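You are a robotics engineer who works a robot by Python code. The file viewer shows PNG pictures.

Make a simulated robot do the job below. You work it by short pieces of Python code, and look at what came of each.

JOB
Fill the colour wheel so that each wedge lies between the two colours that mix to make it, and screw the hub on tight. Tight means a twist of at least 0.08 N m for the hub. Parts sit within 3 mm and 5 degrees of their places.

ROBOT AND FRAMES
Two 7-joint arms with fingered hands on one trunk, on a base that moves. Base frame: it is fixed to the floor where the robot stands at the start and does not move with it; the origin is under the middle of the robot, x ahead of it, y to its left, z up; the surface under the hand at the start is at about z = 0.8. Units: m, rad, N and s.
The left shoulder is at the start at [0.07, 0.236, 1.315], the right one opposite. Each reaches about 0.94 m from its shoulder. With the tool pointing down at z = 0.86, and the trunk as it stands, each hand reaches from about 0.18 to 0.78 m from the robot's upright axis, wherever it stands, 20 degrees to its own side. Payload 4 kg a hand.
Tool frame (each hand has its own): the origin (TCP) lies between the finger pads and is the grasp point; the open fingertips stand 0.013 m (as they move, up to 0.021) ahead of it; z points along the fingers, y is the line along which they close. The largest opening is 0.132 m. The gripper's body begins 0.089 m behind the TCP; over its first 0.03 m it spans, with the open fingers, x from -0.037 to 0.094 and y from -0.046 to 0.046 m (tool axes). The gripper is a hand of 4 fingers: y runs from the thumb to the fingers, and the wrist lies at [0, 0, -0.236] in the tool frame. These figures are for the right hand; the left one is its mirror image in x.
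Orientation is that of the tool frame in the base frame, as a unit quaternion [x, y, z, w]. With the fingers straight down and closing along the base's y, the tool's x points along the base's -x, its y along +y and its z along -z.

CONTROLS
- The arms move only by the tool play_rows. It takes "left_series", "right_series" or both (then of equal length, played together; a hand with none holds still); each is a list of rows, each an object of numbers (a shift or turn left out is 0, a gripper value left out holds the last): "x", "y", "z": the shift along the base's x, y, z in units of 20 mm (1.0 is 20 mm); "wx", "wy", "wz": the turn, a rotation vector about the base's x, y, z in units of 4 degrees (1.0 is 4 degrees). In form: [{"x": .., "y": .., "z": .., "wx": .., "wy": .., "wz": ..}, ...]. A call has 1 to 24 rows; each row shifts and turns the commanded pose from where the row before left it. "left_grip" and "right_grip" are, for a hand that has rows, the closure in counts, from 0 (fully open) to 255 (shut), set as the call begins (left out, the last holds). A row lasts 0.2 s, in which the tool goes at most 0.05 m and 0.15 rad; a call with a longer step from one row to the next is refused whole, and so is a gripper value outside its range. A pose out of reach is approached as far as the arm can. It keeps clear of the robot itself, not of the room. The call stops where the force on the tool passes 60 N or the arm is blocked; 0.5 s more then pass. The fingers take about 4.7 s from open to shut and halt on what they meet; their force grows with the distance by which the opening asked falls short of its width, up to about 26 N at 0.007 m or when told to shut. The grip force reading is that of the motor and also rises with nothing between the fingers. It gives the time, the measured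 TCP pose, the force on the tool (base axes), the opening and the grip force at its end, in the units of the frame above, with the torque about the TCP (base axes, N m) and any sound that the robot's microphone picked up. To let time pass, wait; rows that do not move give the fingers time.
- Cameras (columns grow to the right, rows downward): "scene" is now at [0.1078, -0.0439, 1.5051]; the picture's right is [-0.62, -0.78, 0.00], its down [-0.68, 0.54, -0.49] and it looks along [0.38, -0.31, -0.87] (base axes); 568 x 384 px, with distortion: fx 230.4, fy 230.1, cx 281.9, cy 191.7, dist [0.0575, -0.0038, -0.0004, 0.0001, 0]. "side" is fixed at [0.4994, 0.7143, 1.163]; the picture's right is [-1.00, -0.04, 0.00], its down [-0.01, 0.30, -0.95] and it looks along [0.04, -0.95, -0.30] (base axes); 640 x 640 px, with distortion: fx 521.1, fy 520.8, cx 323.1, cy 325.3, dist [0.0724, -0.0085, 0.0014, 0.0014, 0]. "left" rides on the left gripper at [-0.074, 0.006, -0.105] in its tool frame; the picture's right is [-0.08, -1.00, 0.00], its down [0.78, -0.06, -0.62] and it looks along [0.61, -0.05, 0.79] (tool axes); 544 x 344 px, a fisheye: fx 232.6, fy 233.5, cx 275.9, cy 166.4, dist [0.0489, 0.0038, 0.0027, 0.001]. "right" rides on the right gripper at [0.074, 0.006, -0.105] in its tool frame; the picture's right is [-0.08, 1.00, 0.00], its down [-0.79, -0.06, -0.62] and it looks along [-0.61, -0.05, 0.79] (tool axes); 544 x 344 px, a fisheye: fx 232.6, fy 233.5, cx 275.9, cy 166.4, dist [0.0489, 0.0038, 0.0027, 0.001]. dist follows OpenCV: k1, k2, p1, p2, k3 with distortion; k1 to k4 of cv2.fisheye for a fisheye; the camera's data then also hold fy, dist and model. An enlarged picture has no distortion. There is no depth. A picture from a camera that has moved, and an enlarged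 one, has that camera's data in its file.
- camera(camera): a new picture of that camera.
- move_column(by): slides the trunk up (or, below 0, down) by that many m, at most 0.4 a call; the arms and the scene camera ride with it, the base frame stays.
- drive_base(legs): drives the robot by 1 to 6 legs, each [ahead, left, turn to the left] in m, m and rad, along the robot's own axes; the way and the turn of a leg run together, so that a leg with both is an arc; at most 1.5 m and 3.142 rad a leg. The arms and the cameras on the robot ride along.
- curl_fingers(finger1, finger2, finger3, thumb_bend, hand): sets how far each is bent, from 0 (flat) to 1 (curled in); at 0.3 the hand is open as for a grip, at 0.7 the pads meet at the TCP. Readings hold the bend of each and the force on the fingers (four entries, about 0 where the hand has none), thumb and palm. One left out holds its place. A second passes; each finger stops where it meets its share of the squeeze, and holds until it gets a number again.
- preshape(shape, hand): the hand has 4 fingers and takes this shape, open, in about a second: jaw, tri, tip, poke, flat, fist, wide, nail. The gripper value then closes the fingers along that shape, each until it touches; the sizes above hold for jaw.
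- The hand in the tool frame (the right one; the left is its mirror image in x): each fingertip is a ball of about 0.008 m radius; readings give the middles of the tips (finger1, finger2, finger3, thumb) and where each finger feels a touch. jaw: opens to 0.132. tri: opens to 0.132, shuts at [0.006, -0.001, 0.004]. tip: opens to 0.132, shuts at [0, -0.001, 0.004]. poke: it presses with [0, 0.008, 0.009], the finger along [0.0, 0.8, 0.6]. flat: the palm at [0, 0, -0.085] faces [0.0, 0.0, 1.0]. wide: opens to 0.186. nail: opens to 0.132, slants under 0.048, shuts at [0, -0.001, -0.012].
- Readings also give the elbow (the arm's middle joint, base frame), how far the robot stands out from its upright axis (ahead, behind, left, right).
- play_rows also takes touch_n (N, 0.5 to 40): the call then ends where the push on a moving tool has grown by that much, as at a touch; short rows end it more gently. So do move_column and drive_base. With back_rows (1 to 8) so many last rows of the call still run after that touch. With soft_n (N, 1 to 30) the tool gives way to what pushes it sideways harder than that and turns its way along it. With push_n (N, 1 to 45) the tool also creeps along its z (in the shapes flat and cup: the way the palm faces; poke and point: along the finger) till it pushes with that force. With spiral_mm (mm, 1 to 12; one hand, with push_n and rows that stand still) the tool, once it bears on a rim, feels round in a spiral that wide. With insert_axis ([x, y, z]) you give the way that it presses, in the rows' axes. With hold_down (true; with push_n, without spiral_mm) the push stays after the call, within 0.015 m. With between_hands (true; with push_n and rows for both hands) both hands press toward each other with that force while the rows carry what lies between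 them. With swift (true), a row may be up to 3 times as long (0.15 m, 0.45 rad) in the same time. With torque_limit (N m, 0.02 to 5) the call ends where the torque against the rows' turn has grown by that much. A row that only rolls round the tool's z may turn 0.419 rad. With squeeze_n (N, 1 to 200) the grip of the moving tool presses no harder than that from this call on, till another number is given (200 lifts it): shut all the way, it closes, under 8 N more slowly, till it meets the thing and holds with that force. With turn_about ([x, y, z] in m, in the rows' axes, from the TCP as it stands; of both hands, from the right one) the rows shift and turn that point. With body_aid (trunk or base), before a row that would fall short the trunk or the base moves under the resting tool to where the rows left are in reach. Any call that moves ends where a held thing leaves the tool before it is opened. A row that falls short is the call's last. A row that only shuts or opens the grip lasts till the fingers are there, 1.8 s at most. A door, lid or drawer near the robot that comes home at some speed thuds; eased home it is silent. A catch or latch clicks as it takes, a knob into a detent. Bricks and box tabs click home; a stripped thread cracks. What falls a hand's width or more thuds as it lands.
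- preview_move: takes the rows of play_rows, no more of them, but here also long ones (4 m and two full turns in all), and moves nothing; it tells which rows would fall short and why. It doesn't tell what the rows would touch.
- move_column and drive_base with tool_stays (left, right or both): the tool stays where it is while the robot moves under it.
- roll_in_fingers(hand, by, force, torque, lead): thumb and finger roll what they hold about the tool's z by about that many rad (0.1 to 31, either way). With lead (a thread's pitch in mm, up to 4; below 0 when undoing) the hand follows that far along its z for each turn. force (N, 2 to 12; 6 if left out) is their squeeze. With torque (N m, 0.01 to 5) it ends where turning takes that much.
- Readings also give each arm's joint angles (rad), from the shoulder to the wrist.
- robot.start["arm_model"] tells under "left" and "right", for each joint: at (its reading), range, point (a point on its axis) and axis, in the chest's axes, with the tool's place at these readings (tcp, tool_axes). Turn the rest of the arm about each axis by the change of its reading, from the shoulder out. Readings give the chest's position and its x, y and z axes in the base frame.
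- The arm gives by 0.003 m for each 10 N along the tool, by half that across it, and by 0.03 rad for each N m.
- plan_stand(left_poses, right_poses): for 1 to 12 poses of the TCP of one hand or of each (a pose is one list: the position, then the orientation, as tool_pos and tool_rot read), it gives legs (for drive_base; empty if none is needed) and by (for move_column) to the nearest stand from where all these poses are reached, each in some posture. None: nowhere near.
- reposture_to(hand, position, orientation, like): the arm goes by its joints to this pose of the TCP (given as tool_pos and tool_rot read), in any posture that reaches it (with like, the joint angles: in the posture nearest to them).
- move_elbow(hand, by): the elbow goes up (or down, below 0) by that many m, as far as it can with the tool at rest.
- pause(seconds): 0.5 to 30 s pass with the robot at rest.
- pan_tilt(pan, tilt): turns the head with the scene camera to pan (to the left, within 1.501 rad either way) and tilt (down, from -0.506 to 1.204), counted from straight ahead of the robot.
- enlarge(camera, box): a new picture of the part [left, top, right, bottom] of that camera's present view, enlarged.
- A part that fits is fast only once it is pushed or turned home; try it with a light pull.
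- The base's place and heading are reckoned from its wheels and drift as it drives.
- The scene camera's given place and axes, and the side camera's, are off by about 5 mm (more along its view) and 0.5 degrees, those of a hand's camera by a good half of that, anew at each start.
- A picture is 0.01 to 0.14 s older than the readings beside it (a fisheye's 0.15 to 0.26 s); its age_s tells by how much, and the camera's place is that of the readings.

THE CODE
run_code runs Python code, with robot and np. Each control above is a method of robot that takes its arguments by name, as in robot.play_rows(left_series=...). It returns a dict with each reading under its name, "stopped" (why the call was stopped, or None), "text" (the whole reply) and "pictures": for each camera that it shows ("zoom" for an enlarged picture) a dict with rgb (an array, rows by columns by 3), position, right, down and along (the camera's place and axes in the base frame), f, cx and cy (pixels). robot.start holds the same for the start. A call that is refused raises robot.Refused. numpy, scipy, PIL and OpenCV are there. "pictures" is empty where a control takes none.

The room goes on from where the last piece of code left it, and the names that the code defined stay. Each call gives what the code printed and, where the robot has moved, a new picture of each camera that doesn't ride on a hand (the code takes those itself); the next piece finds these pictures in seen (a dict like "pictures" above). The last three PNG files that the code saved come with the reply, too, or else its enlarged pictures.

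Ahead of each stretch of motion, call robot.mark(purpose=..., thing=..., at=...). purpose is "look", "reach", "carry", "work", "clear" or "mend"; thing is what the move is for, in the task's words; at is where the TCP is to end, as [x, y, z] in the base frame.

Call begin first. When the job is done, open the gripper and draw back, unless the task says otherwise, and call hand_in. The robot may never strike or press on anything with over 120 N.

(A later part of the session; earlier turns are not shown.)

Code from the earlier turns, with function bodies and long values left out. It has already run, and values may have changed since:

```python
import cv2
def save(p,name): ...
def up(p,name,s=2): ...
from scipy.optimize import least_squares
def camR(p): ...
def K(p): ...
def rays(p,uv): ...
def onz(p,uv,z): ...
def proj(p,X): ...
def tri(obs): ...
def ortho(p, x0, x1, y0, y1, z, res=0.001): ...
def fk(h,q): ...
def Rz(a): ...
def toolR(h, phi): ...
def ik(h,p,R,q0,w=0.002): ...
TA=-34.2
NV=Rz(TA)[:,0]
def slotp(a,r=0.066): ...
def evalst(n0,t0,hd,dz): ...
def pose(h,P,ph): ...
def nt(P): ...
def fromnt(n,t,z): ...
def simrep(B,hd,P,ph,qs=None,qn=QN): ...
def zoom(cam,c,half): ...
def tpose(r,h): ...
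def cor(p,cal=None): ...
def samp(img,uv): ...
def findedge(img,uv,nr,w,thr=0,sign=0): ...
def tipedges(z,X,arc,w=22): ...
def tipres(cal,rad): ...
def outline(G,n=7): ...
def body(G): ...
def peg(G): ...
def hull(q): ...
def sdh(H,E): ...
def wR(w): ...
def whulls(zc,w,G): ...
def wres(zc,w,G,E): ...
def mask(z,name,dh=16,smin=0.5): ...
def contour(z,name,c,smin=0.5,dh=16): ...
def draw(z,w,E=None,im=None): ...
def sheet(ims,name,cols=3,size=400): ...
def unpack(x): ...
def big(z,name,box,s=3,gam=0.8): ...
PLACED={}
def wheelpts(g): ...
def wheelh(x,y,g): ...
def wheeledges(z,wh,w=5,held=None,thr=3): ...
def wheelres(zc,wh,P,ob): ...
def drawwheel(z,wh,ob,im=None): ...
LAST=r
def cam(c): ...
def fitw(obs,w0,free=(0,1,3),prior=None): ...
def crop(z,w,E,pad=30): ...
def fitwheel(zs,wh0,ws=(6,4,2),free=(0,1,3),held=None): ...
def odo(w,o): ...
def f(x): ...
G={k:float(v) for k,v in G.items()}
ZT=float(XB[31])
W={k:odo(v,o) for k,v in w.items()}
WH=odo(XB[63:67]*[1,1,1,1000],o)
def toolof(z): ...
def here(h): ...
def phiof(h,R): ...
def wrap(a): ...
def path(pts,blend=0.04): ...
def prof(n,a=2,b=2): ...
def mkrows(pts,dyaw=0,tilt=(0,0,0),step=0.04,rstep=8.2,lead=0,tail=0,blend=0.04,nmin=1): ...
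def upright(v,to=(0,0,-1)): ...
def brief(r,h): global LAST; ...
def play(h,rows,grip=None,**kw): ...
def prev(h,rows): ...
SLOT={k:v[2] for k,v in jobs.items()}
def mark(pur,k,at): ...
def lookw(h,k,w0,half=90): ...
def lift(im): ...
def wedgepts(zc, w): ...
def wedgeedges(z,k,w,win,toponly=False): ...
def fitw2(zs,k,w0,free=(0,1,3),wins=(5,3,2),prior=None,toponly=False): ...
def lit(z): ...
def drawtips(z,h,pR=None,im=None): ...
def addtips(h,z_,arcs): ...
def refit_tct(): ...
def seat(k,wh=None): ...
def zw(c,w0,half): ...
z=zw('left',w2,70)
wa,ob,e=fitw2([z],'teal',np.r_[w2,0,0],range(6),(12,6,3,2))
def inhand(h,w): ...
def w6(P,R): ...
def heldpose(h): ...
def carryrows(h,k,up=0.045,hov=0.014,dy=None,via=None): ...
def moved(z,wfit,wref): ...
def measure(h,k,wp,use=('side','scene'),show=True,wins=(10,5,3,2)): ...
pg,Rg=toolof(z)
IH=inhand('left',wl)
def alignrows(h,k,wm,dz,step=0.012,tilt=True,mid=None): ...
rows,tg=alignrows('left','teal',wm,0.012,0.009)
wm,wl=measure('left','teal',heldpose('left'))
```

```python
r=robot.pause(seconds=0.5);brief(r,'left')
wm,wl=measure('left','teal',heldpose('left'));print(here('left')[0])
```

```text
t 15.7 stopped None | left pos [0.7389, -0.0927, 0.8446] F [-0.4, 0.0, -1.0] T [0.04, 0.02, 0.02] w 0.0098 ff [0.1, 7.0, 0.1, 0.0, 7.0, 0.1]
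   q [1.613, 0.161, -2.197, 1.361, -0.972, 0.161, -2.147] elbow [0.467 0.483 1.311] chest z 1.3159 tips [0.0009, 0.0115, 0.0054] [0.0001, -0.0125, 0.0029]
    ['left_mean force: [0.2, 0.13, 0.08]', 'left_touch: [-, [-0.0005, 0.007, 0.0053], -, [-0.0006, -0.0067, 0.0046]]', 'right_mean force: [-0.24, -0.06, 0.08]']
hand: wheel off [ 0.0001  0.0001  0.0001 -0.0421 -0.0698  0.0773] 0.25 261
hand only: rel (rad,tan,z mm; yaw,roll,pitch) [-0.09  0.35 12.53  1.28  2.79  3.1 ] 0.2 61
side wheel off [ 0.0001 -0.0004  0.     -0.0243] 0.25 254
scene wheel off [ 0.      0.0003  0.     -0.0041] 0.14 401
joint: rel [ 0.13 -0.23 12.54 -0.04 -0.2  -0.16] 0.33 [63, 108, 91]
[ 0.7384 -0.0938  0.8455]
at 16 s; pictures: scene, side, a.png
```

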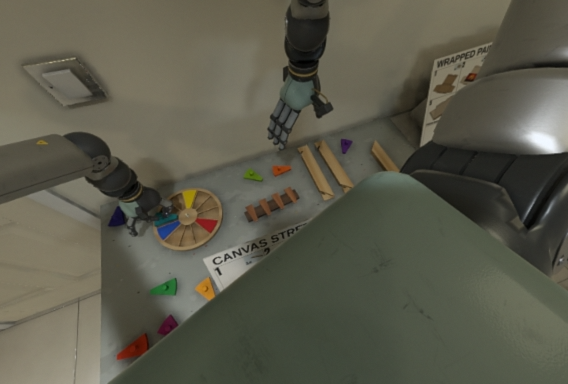

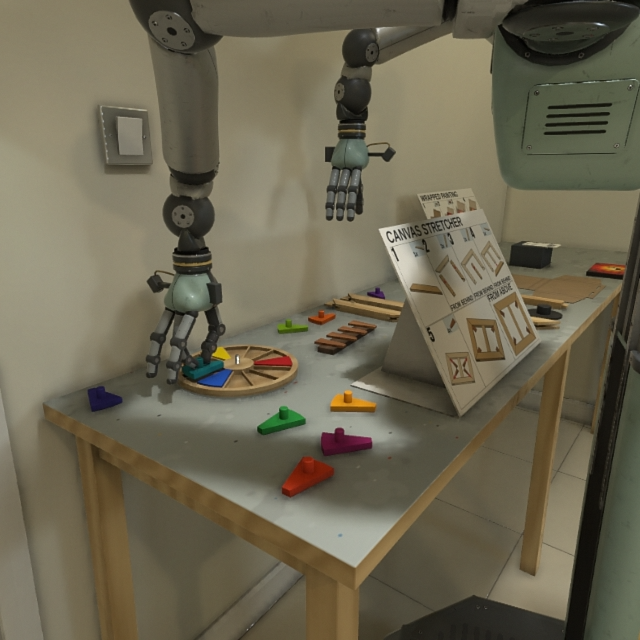

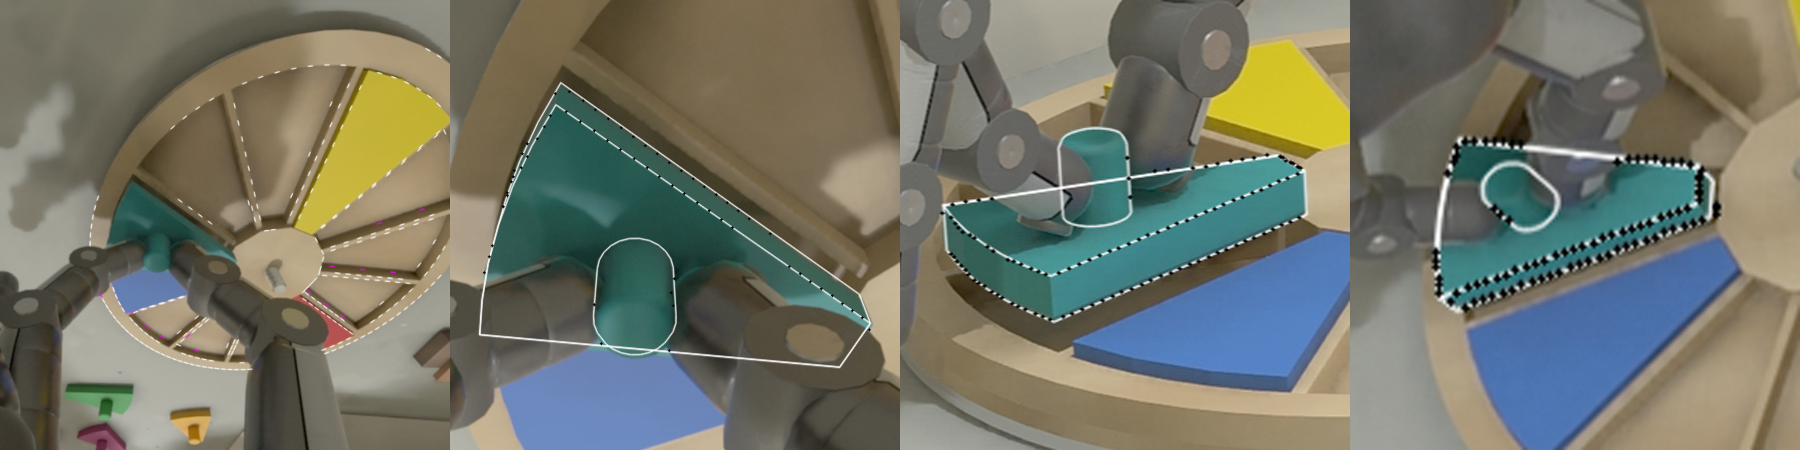

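```python
def regz(c,wp,half):
    z=zw(c,wp,half);v,o_,e=fitwheel([z],WH,(4,3,2),(0,1,3),held=wp);return moved(z,v,WH)
GZ=[(regz('left',wm,62),regz('side',wm,54),regz('scene',wm,47))]
def refineG(sets):
    # sets: list of (pictures, name, pose)
    global G
    ws=[np.array(s_[2]) for s_ in sets];keys=['ri','ro','g','h','pr'];Gs=dict(G)
    for it in range(2):
        D=[]
        for (zs,k,_),w in zip(sets,ws):
            d=[]
            for z in zs:
                P,E,n=wedgeedges(z,k,w,3);A=wedgepts(cor(z),w)[0];d.append((cor(z),np.linalg.norm(P[:,None]-A[None],axis=2).argmin(1),E,n,A))
            D.append(d)
        # linear change of the points with each size
        J=[];G1=dict(G)
        for d,w in zip(D,ws):
            jj=[]
            for zc,idx,E,n,A in d:
                j=[]
                for kk in keys:
                    G=dict(G1);G[kk]+=1e-8;j.append((wedgepts(zc,w)[0]-A)[idx]/1e-8)
                jj.append(np.array(j))
            J.append(jj)
        G=G1;sc=np.array([1,1,1,1000,1000,1000.])
        def f(x):
            o=[x[:5]/0.0005]
            for i,(d,jj) in enumerate(zip(D,J)):
                w=ws[i]+x[5+6*i:11+6*i]*sc
                for (zc,idx,E,n,A),j in zip(d,jj): o.append(((proj(zc,(A[idx]+np.tensordot(x[:5],j,1))@wR(w).T+w[:3])-E)*n).sum(1))
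            return np.concatenate(o)
        s=least_squares(f,np.zeros(5+6*len(ws)),loss='cauchy',f_scale=0.7,x_scale=0.001)
        for kk,v in zip(keys,s.x): G[kk]+=float(v)
        ws=[w+s.x[5+6*i:11+6*i]*sc for i,w in enumerate(ws)];print({k:round(v,5) for k,v in G.items()},np.median(abs(s.fun)))
    return ws
wm=refineG([(GZ[0],'teal',wm)])[0];print(wm,seat('teal'))
assert np.linalg.norm(wm[:2]-seat('teal')[:2])<0.001
rows,tg=alignrows('left','teal',wm,-0.0005,0.004);r=play('left',rows+[{}],touch_n=4)
wm,wl=measure('left','teal',heldpose('left'))
```

```text
{'rp': 0.07217, 'ri': 0.02986, 'ro': 0.09636, 'g': 0.00238, 'h': 0.00911, 'pr': 0.00627, 'ph': 0.01618} 0.3217378761026103
{'rp': 0.07217, 'ri': 0.02987, 'ro': 0.09635, 'g': 0.00236, 'h': 0.00906, 'pr': 0.00619, 'ph': 0.01618} 0.40951331511038014
[ 0.739  -0.0941  0.8206 42.4281  0.3998 -0.0861] [ 0.739  -0.0942  0.8078 42.3582]
t 17.6 stopped stopped in row 7 (left hand): the force on the tool changed by as much as was asked; the commanded pose now lies on the row's line, as far along as the tool got | left pos [0.7383, -0.0928, 0.8324] F [0.5, 0.9, 0.1] T [-0.01, 0.02, -0.03] w 0.0098 ff [0.0, 7.2, 0.1, 0.0, 7.6, 0.0]
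   q [1.59, 0.15, -2.206, 1.339, -0.958, 0.154, -2.155] elbow [0.471 0.481 1.305] chest z 1.3159 tips [0.0009, 0.0115, 0.0054] [0.0001, -0.0125, 0.0029]
    ['left_touch: [-, [-0.001, 0.0066, 0.0047], -, [-0.0014, -0.0073, 0.0031]]', "left joints allow a turn about the tool's z of: [1.047, -5.411]", "stopped in row 7 (left hand): the force on the tool changed by as much as was asked; the commanded pose now lies on the row's line, as far along as the tool got"]
hand: wheel off [ 0.0011 -0.0004  0.0006 -0.0651 -0.0053 -0.0692] 0.23 200
hand only: rel (rad,tan,z mm; yaw,roll,pitch) [-0.51 -0.3   1.07 -0.97  4.44 -0.02] 0.63 46
side wheel off [ 0.0001 -0.0004  0.     -0.0245] 0.3 264
scene wheel off [ 0.0001  0.0002  0.     -0.0235] 0.13 385
joint: rel [-0.62 -0.49  0.63  0.02 -0.22  0.1 ] 0.27 [50, 67, 63]
at 18 s; pictures: scene, side, a.png
```

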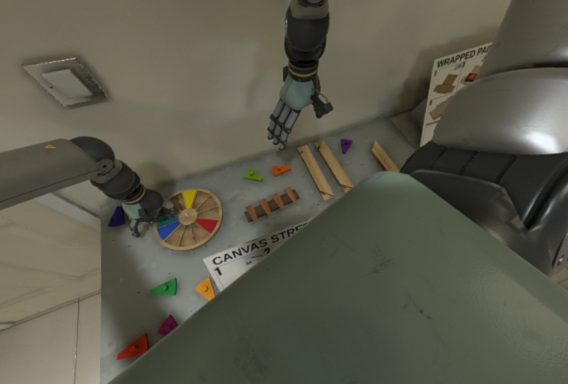

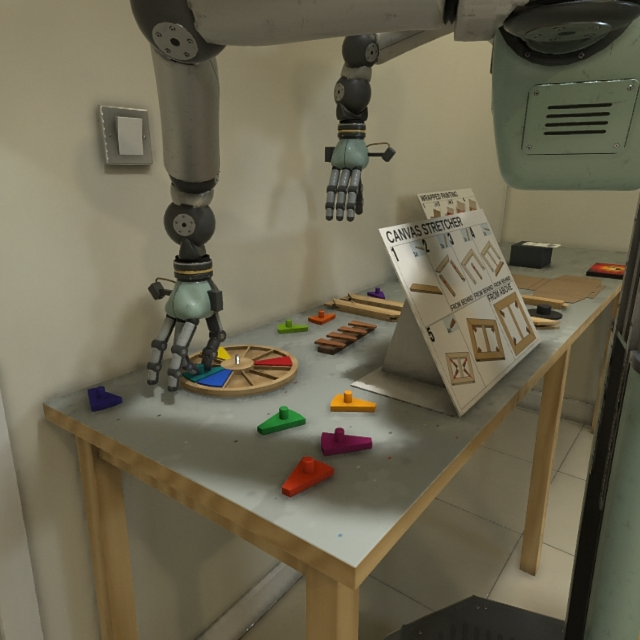

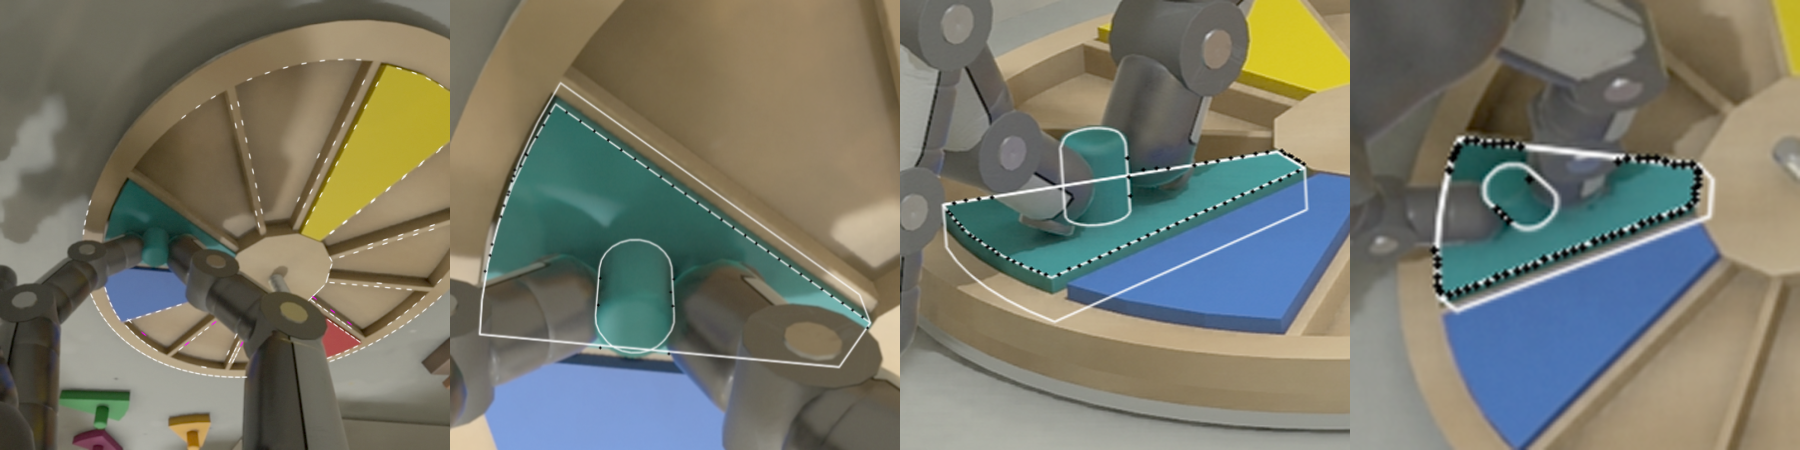

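```python
G['h']=0.0094;G['pr']=0.0063;G['ro']=0.09625;G['g']=0.0024
def release(h,k):
    p,R=here(h);mark('clear',k,p);play(h,[{}],212);PLACED[SLOT[k]]=k
def reachrows(h,k,psi,dy=None,zh=0.852,zz=0.875,via=None,lead=2):
    p,R=here(h);d=wrap(psi+TA-phiof(h,R))
    if dy is not None: d=dy+wrap(d-dy)
    tg=np.r_[W[k][:2],zh];tl=upright(R[:,2]);tl=tl*(np.linalg.norm(tl)>0.6)
    return mkrows([p,np.r_[p[:2],zz]]+(via or [])+[np.r_[tg[:2],zz],tg],d,tl,lead=lead,tail=1,blend=0.025)+[{}],tg,d
release('left','teal')
rows,tg,d=reachrows('left','redorange',15);print(d);prev('left',rows)
mark('reach','redorange',tg);r=play('left',rows,205)
def check(k):
    zs=[];s=np.r_[seat(k),0,0]
    for c in('side','scene'):
        z=zoom(c,proj(cor(cam(c)),WH[:3])[0],68 if c=='side' else 47);v,o_,e=fitwheel([z],WH,(4,3,2));print(c,'wheel off',v-WH,round(e,2));zs.append(moved(z,v,WH))
    w,ob,e=fitw2(zs,k,s,range(6),(4,3,2),prior=np.array([.003,.003,.003,3,3,3]),toponly=True)
    print(k,'seated rel',np.r_[Rz(s[3]).T@(w[:3]-s[:3])*1000,wrap(w[3]-s[3]),w[4:]].round(2),e,[len(o[0]) for o in ob])
    return [zs[0]['rgb'],zs[1]['rgb']]
sheet(check('teal'),'a.png',2,640)
B=np.array(LAST['chest position']);simrep(B,-17,np.r_[W['yellowgreen'][:2],1.0]-0.06*NV,205+TA)
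```

```text
t 19.3 stopped None | left pos [0.7379, -0.0924, 0.8326] F [0.1, 0.5, 0.5] T [-0.02, 0.02, -0.02] w 0.0223 ff [0.1, 0.0, 0.0, 0.0, 0.3, 0.0]
   q [1.59, 0.152, -2.206, 1.34, -0.958, 0.154, -2.154] elbow [0.471 0.481 1.305] chest z 1.3159 tips [0.0004, 0.0189, 0.0053] [0.0001, -0.0218, 0.0036]
    ['left_mean force: [0.08, 0.2, 0.07]', 'right_mean force: [0.12, 0.2, 0.04]', "left joints allow a turn about the tool's z of: [1.047, -5.411]"]
11.770338051882106
13 rows: every row is in reach
left fingertips at the last pose, as now bent (base frame): [[0.594, 0.263, 0.862], [0.545, 0.192, 0.845], [0.551, 0.278, 0.863], [0.532, 0.154, 0.846]]
t 22.4 stopped None | left pos [0.5389, 0.1741, 0.8504] F [-0.6, 0.3, -0.3] T [0.02, -0.01, -0.01] w 0.0256 ff [0.0, 0.0, 0.1, 0.0, 0.0, 0.1]
   q [1.478, 1.059, -2.135, 2.363, -1.122, -0.48, -1.969] elbow [0.239 0.682 1.282] chest z 1.3154 tips [-0.0003, 0.0215, 0.0046] [-0.0004, -0.023, 0.004]
    ["left joints allow a turn about the tool's z of: [1.047, -4.887]"]
side wheel off [ 0.0001 -0.0003  0.      0.0034] 0.21
scene wheel off [ 0.0001  0.0002  0.     -0.0148] 0.13
teal seated rel [-0.67  0.23  0.36 -0.28 -0.32  0.52] 0.11 [77, 83]
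target [ 1.98  0.74 -2.14  2.01 -1.19  0.16  1.08] 1.602386800241519e-05
0.00 tcp [ 0.662 -0.108  1.058] z [ 0.01  0.   -1.  ] cam [ 0.566 -0.138  1.167] elb [ 0.5  -0.32  1.47]
0.12 tcp [ 0.664 -0.172  1.058] z [ 0.04  0.08 -1.  ] cam [ 0.559 -0.186  1.163] elb [ 0.44 -0.38  1.45]
0.25 tcp [ 0.651 -0.184  1.031] z [ 0.04  0.22 -0.98] cam [ 0.548 -0.196  1.137] elb [ 0.41 -0.41  1.4 ]
0.38 tcp [ 0.64  -0.144  0.999] z [ 0.01  0.37 -0.93] cam [ 0.541 -0.168  1.107] elb [ 0.41 -0.42  1.33]
0.50 tcp [ 0.632 -0.073  0.977] z [-0.06  0.47 -0.88] cam [ 0.54  -0.116  1.086] elb [ 0.44 -0.41  1.28]
0.62 tcp [0.622 0.002 0.971] z [-0.15  0.49 -0.86] cam [ 0.54  -0.058  1.079] elb [ 0.49 -0.37  1.26]
0.75 tcp [0.614 0.053 0.972] z [-0.2   0.41 -0.89] cam [ 0.54  -0.014  1.082] elb [ 0.54 -0.33  1.28]
0.88 tcp [0.625 0.064 0.978] z [-0.16  0.24 -0.96] cam [0.549 0.002 1.09 ] elb [ 0.58 -0.28  1.33]
1.00 tcp [0.669 0.029 1.   ] z [-0. -0. -1.] cam [ 0.578 -0.013  1.11 ] elb [ 0.59 -0.23  1.41]
at 22 s; pictures: scene, side, a.png
```

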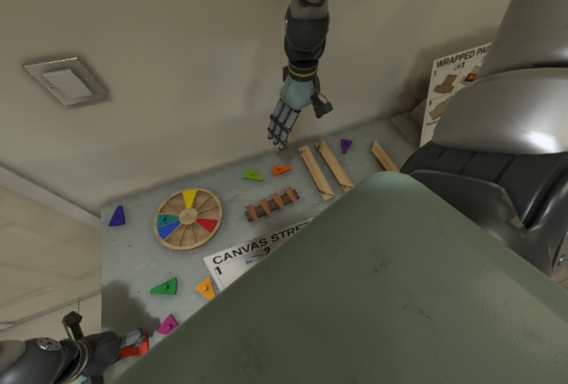

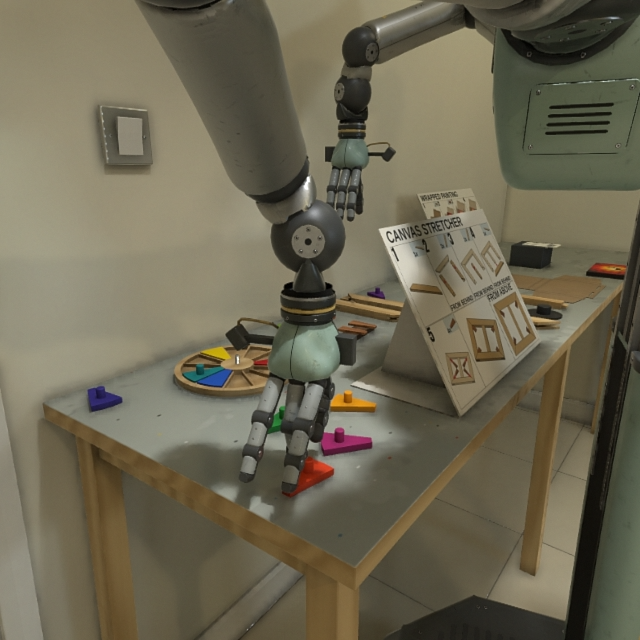

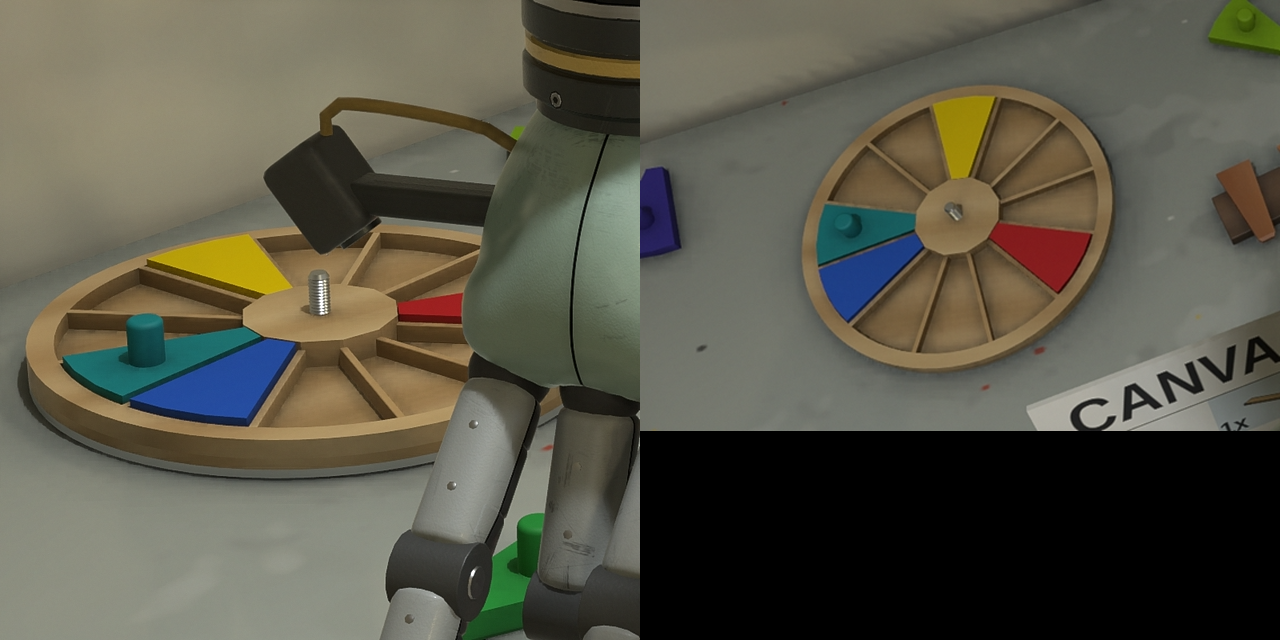

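```python
P_=np.r_[W['yellowgreen'][:2],1.0]-0.06*NV;po=pose('right',P_,205+TA)
mark('reach','yellowgreen',np.r_[W['yellowgreen'][:2],0.826])
r=robot.reposture_to(hand='right',position=po[:3],orientation=po[3:],like=[1.98,0.74,-2.14,2.01,-1.19,0.16,1.08]);brief(r,'right')
if r['stopped'] is None:
    r=robot.preshape(shape='tip',hand='right');brief(r,'right')
    p,R=here('right');tg=np.r_[W['yellowgreen'][:2],0.852];print(p,upright(R[:,2]),phiof('right',R)-TA)
    rows=mkrows([p,tg+[0,0,0.04],tg],wrap(205+TA-phiof('right',R)),nmin=15);prev('right',rows)
```

```text
t 29.4 stopped None | right pos [0.569, -0.3533, 0.9999] F [-0.3, -0.7, 0.6] T [-0.04, 0.0, 0.0] w 0.1316 ff [0.0, 0.1, 0.1, 0.1, 0.0, 0.1]
   q [1.995, 0.742, -2.143, 2.025, -1.192, 0.157, 1.089] elbow [ 0.595 -0.23   1.414] chest z 1.315 tips [0.0003, 0.0738, 0.0053] [0.0004, -0.0752, 0.0036]
t 30.3 stopped None | right pos [0.5689, -0.353, 1.0001] F [0.9, 0.6, -0.2] T [-0.01, 0.0, 0.03] w 0.1317 ff [0.0, 0.1, 0.0, 0.1, 0.1, 0.0]
   q [1.995, 0.742, -2.143, 2.026, -1.192, 0.157, 1.089] elbow [ 0.595 -0.23   1.414] chest z 1.315 tips [0.0003, 0.0738, 0.0053] [-0.0003, -0.0761, 0.0037]
[ 0.57   -0.3529  1.0001] [ 0.0707 -0.1888  0.    ] 204.955017065589
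15 rows: every row is in reach
right fingertips at the last pose, as now bent (base frame): [[0.611, -0.282, 0.862], [0.63, -0.311, 0.847], [0.656, -0.289, 0.862], [0.606, -0.46, 0.848]]
at 30 s; pictures: scene, side
```

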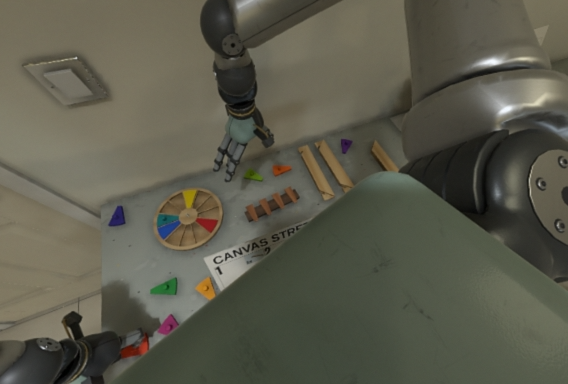

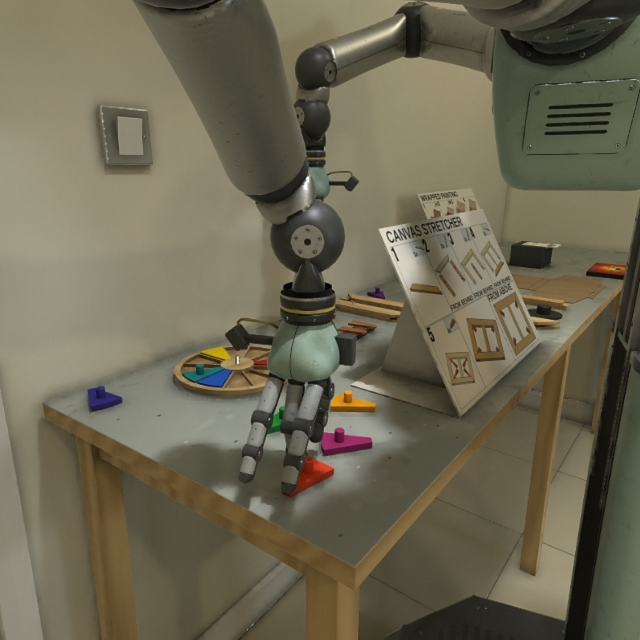

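```python
r=play('right',rows,205)
def aim(h,k,name='a.png'):
    z=zw(h,W[k],62);w,ob,e=fitw2([z],k,W[k],(0,1,3),(12,6,3,2));w4,ob4,e4=fitw2([z],k,w,(0,1,2,3),(3,2))
    p,R=here(h);print(k,'seen-known',w-W[k],e,len(ob[0][0]),'free z',w4-W[k],e4);print('tool',p,'reading-tool',np.array(LAST[h+'_tool_pos'])-p,'tilt',upright(R[:,2]),'psi',(phiof(h,R)-TA)%360)
    zt=zoom(h,proj(cor(cam(h)),p)[0],62);return w,[draw(lit(z),w,ob[0][1]),drawtips(zt,h)],zt
w,ims,zt=aim('right','yellowgreen');sheet(ims,'a.png',2,544)
addtips('right',zt,[(-210,-100),(-80,40)]);TCT=refit_tct();print(here('right')[0],here('left')[0])
```

```text
t 33.6 stopped None | right pos [0.6175, -0.384, 0.8524] F [-0.5, 0.3, 0.7] T [-0.03, 0.0, -0.02] w 0.0268 ff [0.0, 0.0, 0.1, 0.0, 0.1, 0.1]
   q [1.646, 0.63, -2.187, 1.63, -0.998, 0.026, 0.855] elbow [ 0.623 -0.183  1.317] chest z 1.3149 tips [-0.0005, 0.0208, 0.0057] [-0.0001, -0.0227, 0.0031]
    ["right joints allow a turn about the tool's z of: [2.269, -4.014]"]
yellowgreen seen-known [ 0.0019 -0.0004  0.      0.0907] 1.08 108 free z [ 0.0019 -0.0004  0.0003  0.0863] 1.11
tool [ 0.6191 -0.3865  0.8526] reading-tool [-0.0016  0.0025 -0.0002] tilt [ 0.2032 -0.1074  0.    ] psi 204.96626617477807
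[ 0.001   0.0003 -0.001   0.0003  0.0027  0.0061 -0.0012  0.0004 -0.001  -0.     -0.0003 -0.003   0.0079  0.0099] 0.09275668514112899
[ 0.6191 -0.3866  0.8528] [0.5408 0.1739 0.8526]
at 34 s; pictures: scene, side, a.png
```

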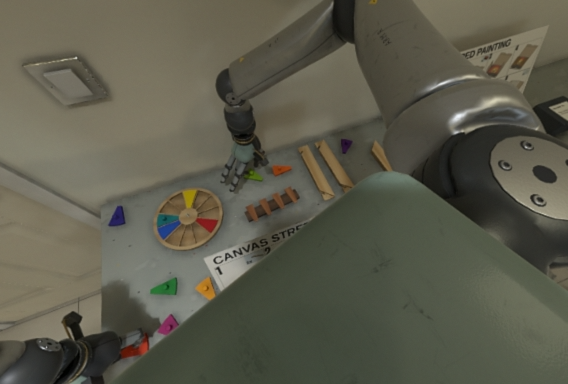

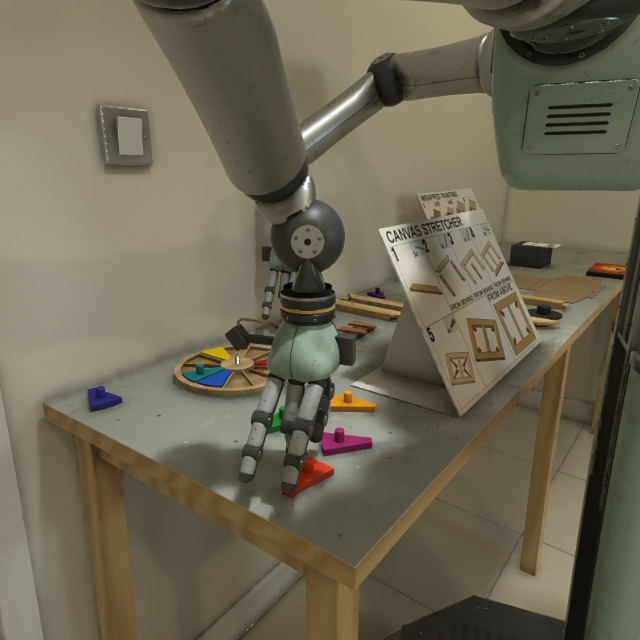

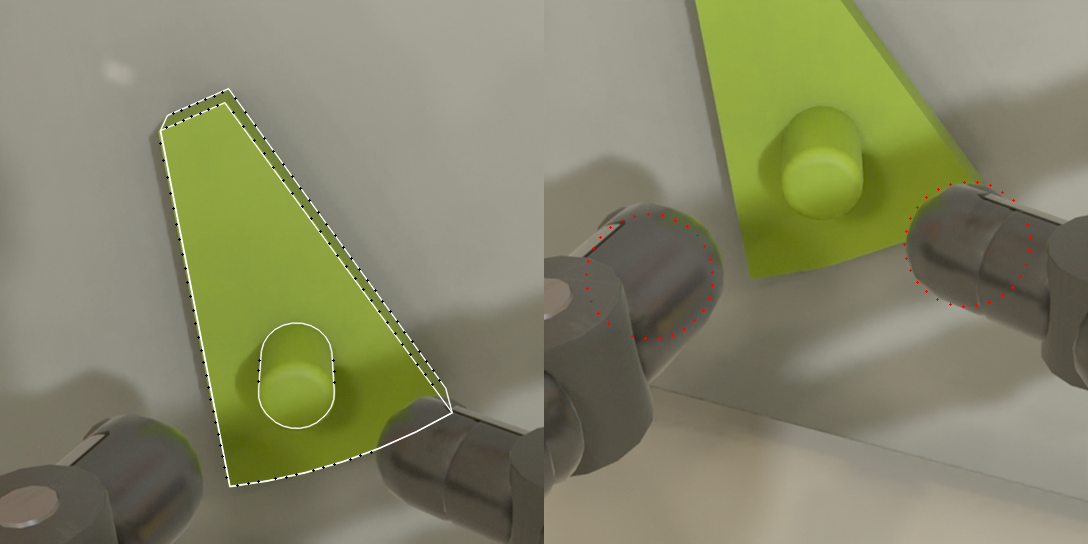

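```python
wY=w
wRO,ims,ztl=aim('left','redorange')
D=[]
for h,k,w_ in(('right','yellowgreen',wY),('left','redorange',wRO)):
    z=zw(h,w_,56);P,E,n=wedgeedges(z,k,w_,4);A=wedgepts(cor(z),w_)[0];idx=np.linalg.norm(P[:,None]-A[None],axis=2).argmin(1);G1=dict(G);j=[]
    keys=['ri','ro','g','h','pr']
    for kk in keys:
        G=dict(G1);G[kk]+=1e-8;j.append((wedgepts(cor(z),w_)[0]-A)[idx]/1e-8)
    G=G1;D.append((cor(z),P,np.array(j),E,n,w_,z))
def f(x):
    o=[x[:5]/0.0005,x[[7,11]]/0.0001]
    for i,(zc,P,j,E,n,w_,z) in enumerate(D):
        v=w_+x[5+4*i:9+4*i]*[1,1,1,1000];o.append(((proj(zc,(P+np.tensordot(x[:5],j,1))@wR(v).T+v[:3])-E)*n).sum(1))
    return np.concatenate(o)
s=least_squares(f,np.zeros(13),loss='cauchy',f_scale=1,x_scale=0.001);print(s.x*1000,np.median(abs(s.fun)))
for kk,v in zip(keys,s.x): G[kk]+=float(v)
print(G,outline(G)+[G['rp'],0])
sheet([draw(lit(d[6]),d[5]+s.x[5+4*i:9+4*i]*[1,1,1,1000],d[3]) for i,d in enumerate(D)],'a.png',2,800)
```

```text
redorange seen-known [ 0.0003  0.0005  0.     -0.0208] 0.84 109 free z [ 0.0007  0.0001  0.0014 -0.0152] 0.25
tool [0.5408 0.1739 0.8526] reading-tool [-0.0015  0.0004 -0.0022] tilt [ 0.1109 -0.2204  0.    ] psi 15.10267365275989
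[-0.2968  0.164  -0.391  -1.0351  0.1408  0.5648 -0.2183 -0.0058  0.0054 -0.1217 -0.4009  1.0305 -0.0179] 0.13915051858387728
{'rp': 0.0721697121851668, 'ri': 0.029575832811989528, 'ro': 0.09641401540138715, 'g': 0.0020089652377136206, 'h': 0.008364908686169358, 'pr': 0.0064407811284359585, 'ph': 0.016180244646664906} [[ 0.029   0.0057]
 [ 0.029  -0.0057]
 [ 0.0936 -0.023 ]
 [ 0.0952 -0.0154]
 [ 0.0961 -0.0077]
 [ 0.0964  0.    ]
 [ 0.0961  0.0077]
 [ 0.0952  0.0154]
 [ 0.0936  0.023 ]]
at 34 s; pictures: a.png
```

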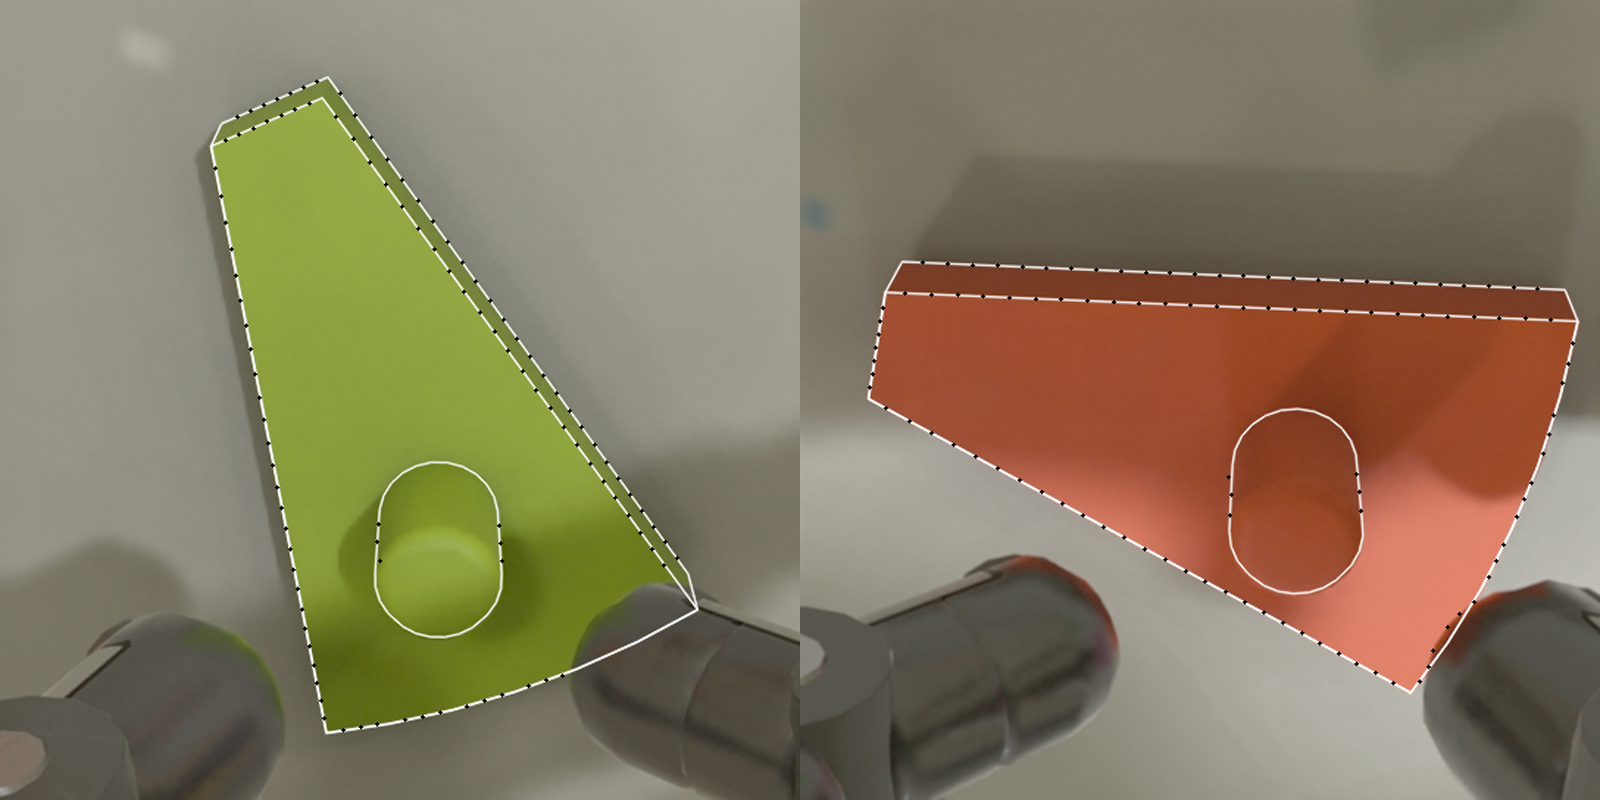

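```python
G['h']=0.0097;G['dr']=0.0004
def outline_b(G): return outline(dict(G,g=G['g']+G['dr'],ri=G['ri']+G['dr'],ro=G['ro']-G['dr']))
def body(G):
    o=outline(G);return np.r_[np.c_[outline_b(G),np.zeros(len(o))],np.c_[o,np.full(len(o),G['h'])]]
def wedgepts(zc,w):
    o=outline(G);ob=outline_b(G);R=wR(w);c=R.T@(zc['position']-w[:3]);P=[];T=[];S=[]
    for a,b,a2,b2 in zip(o,np.roll(o,-1,0),ob,np.roll(ob,-1,0)):
        L=np.linalg.norm(b-a);t=(b-a)/L;n=np.array([t[1],-t[0]]);m=26 if L>0.02 else (7 if L>0.009 else 3)
        u=((np.arange(m)+0.8)/(m+0.6))[:,None];front=(c[:2]-a)@n>0.12*c[2]
        P.append(np.c_[a+(b-a)*u,np.full(m,G['h'])]);T.append(np.tile(np.r_[t,0],(m,1)));S+=[not front]*m
        if front: P.append(np.c_[a2+(b2-a2)*u,np.zeros(m)]);T.append(np.tile(np.r_[t,0],(m,1)));S+=[True]*m
    for s_ in(1,-1):
        d=c[:2]/np.linalg.norm(c[:2]);a=np.arccos(G['pr']/np.linalg.norm(c[:2]));q=G['pr']*(Rz(np.degrees(s_*a))[:2,:2]@d)
        P.append(np.c_[np.tile(q,(3,1)),G['h']+np.array([.001,.003,.005])]);T.append(np.tile([0,0,s_],(3,1)));S+=[False]*3
    return np.vstack(P),np.vstack(T),np.array(S)
D=[];keys=['ri','ro','g','dr','pr']
for h,k,w_ in(('right','yellowgreen',wY),('left','redorange',wRO)):
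    z=zw(h,w_,56);w_=fitw2([z],k,w_,(0,1,2,3))[0];P,E,n=wedgeedges(z,k,w_,3);A=wedgepts(cor(z),w_)[0];idx=np.linalg.norm(P[:,None]-A[None],axis=2).argmin(1);G1=dict(G);j=[]
    for kk in keys:
        G=dict(G1);G[kk]+=1e-8;j.append((wedgepts(cor(z),w_)[0]-A)[idx]/1e-8)
    G=G1;D.append((cor(z),P,np.array(j),E,n,w_,z));print(w_)
def f(x):
    o=[x[:5]/0.0005,x[[7,11]]/0.0001]
    for i,(zc,P,j,E,n,w_,z) in enumerate(D):
        v=w_+x[5+4*i:9+4*i]*[1,1,1,1000];o.append(((proj(zc,(P+np.tensordot(x[:5],j,1))@wR(v).T+v[:3])-E)*n).sum(1))
    return np.concatenate(o)
s=least_squares(f,np.zeros(13),loss='soft_l1',f_scale=1,x_scale=0.001);print(s.x*1000,np.median(abs(s.fun)))
for kk,v in zip(keys,s.x): G[kk]+=float(v)
print(G)
GH=0.0258  # TCP over the wedge's underside at the grip
def grip(h,k):
    z=zw(h,W[k],62);w,ob,e=fitw2([z],k,W[k],(0,1,3),(12,6,3));w,ob,e=fitw2([z],k,w,(0,1,2,3),(3,2))
    print(k,'seen-known',w-W[k],e,len(ob[0][0]));assert e<0.7 and len(ob[0][0])>60 and np.abs(w-W[k])[:3].max()<0.004 and abs(w[2]-ZT)<0.002
    p,R=here(h);tg=np.r_[w[:2]+0.0004*R[:2,1],w[2]+GH];mark('reach',k,tg)
    r=play(h,mkrows([p,tg],step=0.014),210);print('miss',(here(h)[0]-tg)@R)
    assert r['stopped'] is None and abs((here(h)[0]-tg)@R[:,0])<0.002
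    play(h,[{}],255,squeeze_n=8);return w
def seehold(h,k,w,name='a.png'):
    global IH
    z=zw(h,w,72);w0=np.r_[w,0,0];pr=np.array([.002,.002,.0002,2,.3,.3])
    w1,ob,e=fitw2([z],k,w0,(0,1,3),(14,7,4),prior=pr);w1,ob,e=fitw2([z],k,w1,range(6),(3,2),prior=pr)
    IH=inhand(h,w1);print('held: moved',w1-w0,e,len(ob[0][0]),'in hand',IH[0]);sheet([draw(lit(z),w1,ob[0][1])],name,1,450)
    assert e<0.6 and np.abs(IH[0]-[0,0,GH]).max()<0.0025 and 0.008<LAST[h+'_grip_width']<0.013
w=grip('right','yellowgreen');seehold('right','yellowgreen',w)
rows,tg,d=carryrows('right','yellowgreen',up=0.04);print(tg,d);prev('right',rows)
```

```text
[  0.6211  -0.3862   0.7996 367.2782]
[  0.5405   0.1714   0.8003 238.1012]
[-0.0387 -0.0546  0.0065 -0.0522 -0.0216  0.1039 -0.0108 -0.0253 -0.0327 -0.0223 -0.0242  0.0155 -0.0049] 0.31550970965655967
{'rp': 0.0721697121851668, 'ri': 0.02953716528687471, 'ro': 0.09635944088064989, 'g': 0.0020154216853593707, 'h': 0.0097, 'pr': 0.006419167192650132, 'ph': 0.016180244646664906, 'dr': 0.0003477896272676296}
yellowgreen seen-known [ 0.0023 -0.0005 -0.0009  0.1076] 0.24 108
t 34.5 stopped None | right pos [0.6215, -0.3834, 0.8227] F [-0.2, -0.5, 0.3] T [0.01, 0.01, 0.01] w 0.0228 ff [0.0, 0.4, 0.0, 0.0, 0.0, 0.1]
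   q [1.585, 0.602, -2.19, 1.569, -0.96, 0.01, 0.833] elbow [ 0.625 -0.177  1.304] chest z 1.315 tips [0.0001, 0.0195, 0.0056] [0.0002, -0.0216, 0.0028]
    ['right_touch: [-, [-0.002, 0.0181, 0.0142], -, -]', "right joints allow a turn about the tool's z of: [2.269, -4.014]"]
miss [-0.0001  0.0015  0.0003]
t 36.0 stopped None | right pos [0.6203, -0.3843, 0.8248] F [-0.8, -0.2, 0.7] T [-0.01, -0.02, 0.02] w 0.011 ff [0.0, 6.6, 0.0, 0.0, 7.0, 0.0]
   q [1.585, 0.604, -2.19, 1.573, -0.96, 0.007, 0.833] elbow [ 0.625 -0.181  1.301] chest z 1.3149 tips [-0.0002, 0.0113, 0.0045] [0.0002, -0.0149, 0.0032]
    ['left_mean force: [-0.04, 0.12, -0.31]', 'right_mean force: [0.18, 0.15, 0.27]', 'right_touch: [-, [-0.0009, 0.0045, 0.0055], -, [-0.0007, -0.0083, 0.0032]]', "right joints allow a turn about the tool's z of: [2.269, -4.014]"]
held: moved [-0.0002  0.0001  0.001  -0.4202  0.1157  0.5597] 0.1 84 in hand [-0.0008 -0.0006  0.024 ]
[ 0.7542 -0.1638  0.8458] -24.481609650036262
11 rows: every row is in reach
right fingertips at the last pose, as now bent (base frame): [[0.786, -0.072, 0.85], [0.76, -0.153, 0.841], [0.824, -0.098, 0.85], [0.745, -0.175, 0.843]]
at 36 s; pictures: scene, side, a.png
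```

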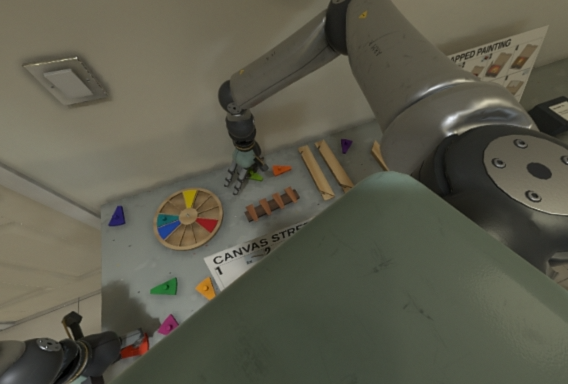

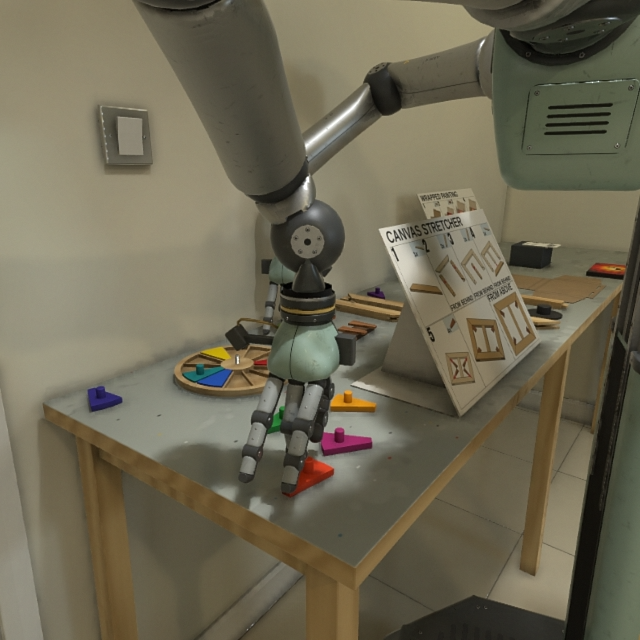

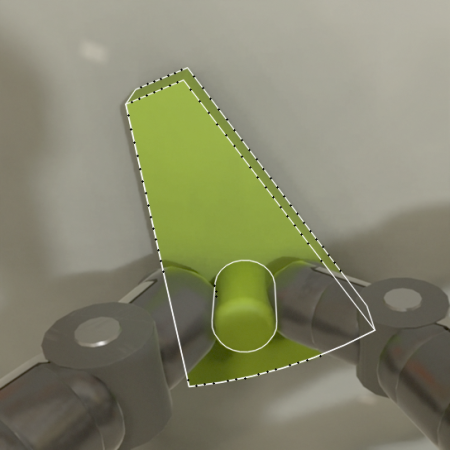

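```python
RP=0.0724
def measure(h,k,wp,use=('side','scene'),show=True,wins=(8,4,3,2),top=False):
    global IH
    zh=zw(h,wp,72);fc=cam(h);zwide=zoom(h,proj(cor(fc),(WH[:3]+2*wp[:3])/3)[0],140)
    pr=np.array([.001,.001,.0003,1,.5,.5])
    w1,ob,e1=fitw2([zh],k,wp,range(6),wins,prior=pr,toponly=top)
    wh,wo,e=fitwheel([zwide],WH,(8,5,3),(0,1,3),held=w1)
    wh,wo,e=fitwheel([zwide],wh,(4,3),(0,1,2,3),held=w1)
    wh,wo,e=fitwheel([zwide,zh],np.r_[wh,0,0],(3,2),range(6),held=w1)
    print('hand: wheel off',wh-np.r_[WH,0,0],round(e,2),len(wo[0][0]));good=e<0.6 and e1<0.6
    s=seat(k);rel=lambda w:np.r_[Rz(s[3]).T@(w[:3]-s[:3])*1000,wrap(w[3]-s[3]),w[4:]].round(2)
    M=wR(WH)@wR(wh).T;w2=w6(M@(w1[:3]-wh[:3])+WH[:3],M@wR(w1));print('hand only: rel (rad,tan,z mm; yaw,roll,pitch)',rel(w2),e1,len(ob[0][0]))
    zs=[moved(zh,wh,WH)];ims=[drawwheel(lit(zwide),wh,wo[0])]
    for c in use:
        z=zoom(c,proj(cor(cam(c)),(WH[:3]+wp[:3])/2)[0],54 if c=='side' else 47)
        try:
            v,o_,e=fitwheel([z],WH,(4,3,2),(0,1,3),held=w2);print(c,'wheel off',v-WH,round(e,2),len(o_[0][0]))
            if len(o_[0][0])>60 and e<0.7: zs.append(moved(z,v,WH))
        except Exception as ex: print(c,'no fit')
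    w3,ob,e=fitw2(zs,k,w2,range(6),(4,3,2),prior=pr*3,toponly=top);print('joint: rel',rel(w3),e,[len(o[0]) for o in ob])
    if show: sheet(ims+[crop(lit(z),w3,o[1],60) for z,o in zip(zs,ob)],'a.png',4,450)
    good=good and e<0.6 and np.abs(rel(w3)-rel(w2)).max()<1.2
    if good: IH=inhand(h,w6(M.T@(w3[:3]-WH[:3])+wh[:3],M.T@wR(w3)))
    return w3,rel(w3),good
mark('carry','yellowgreen',tg-[0,0,.014]);r=play('right',rows+[{},{}])
wm,rl,good=measure('right','yellowgreen',heldpose('right'));print(good)
```

```text
t 39.4 stopped None | right pos [0.7542, -0.1619, 0.8463] F [-1.1, -0.2, 0.6] T [0.01, -0.01, -0.02] w 0.0106 ff [0.0, 6.6, 0.0, 0.0, 7.1, 0.0]
   q [1.473, -0.058, -2.018, 0.946, -1.145, 0.168, 1.353] elbow [0.597 0.047 1.269] chest z 1.3175 tips [-0.0002, 0.0113, 0.0045] [0.0002, -0.0149, 0.0032]
    ['left_mean force: [-0.12, -0.1, -0.22]', 'right_mean force: [0.15, -0.01, -0.16]', 'right_touch: [-, [-0.0011, 0.005, 0.005], -, [-0.001, -0.0086, 0.0042]]', "right joints allow a turn about the tool's z of: [1.92, -4.712]"]
hand: wheel off [ 0.0014  0.0002  0.0019 -0.0301  0.0475  0.1274] 0.24 151
hand only: rel (rad,tan,z mm; yaw,roll,pitch) [-0.07 -0.59 14.56  0.25  0.4   0.2 ] 0.19 86
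side wheel off [ 0.0001 -0.0003  0.     -0.0149] 0.25 255
scene wheel off [-0.      0.0002  0.     -0.0211] 0.15 383
joint: rel [-0.15 -0.55 14.76  0.19  0.6   0.18] 0.3 [86, 98, 79]
True
at 39 s; pictures: scene, side, a.png
```

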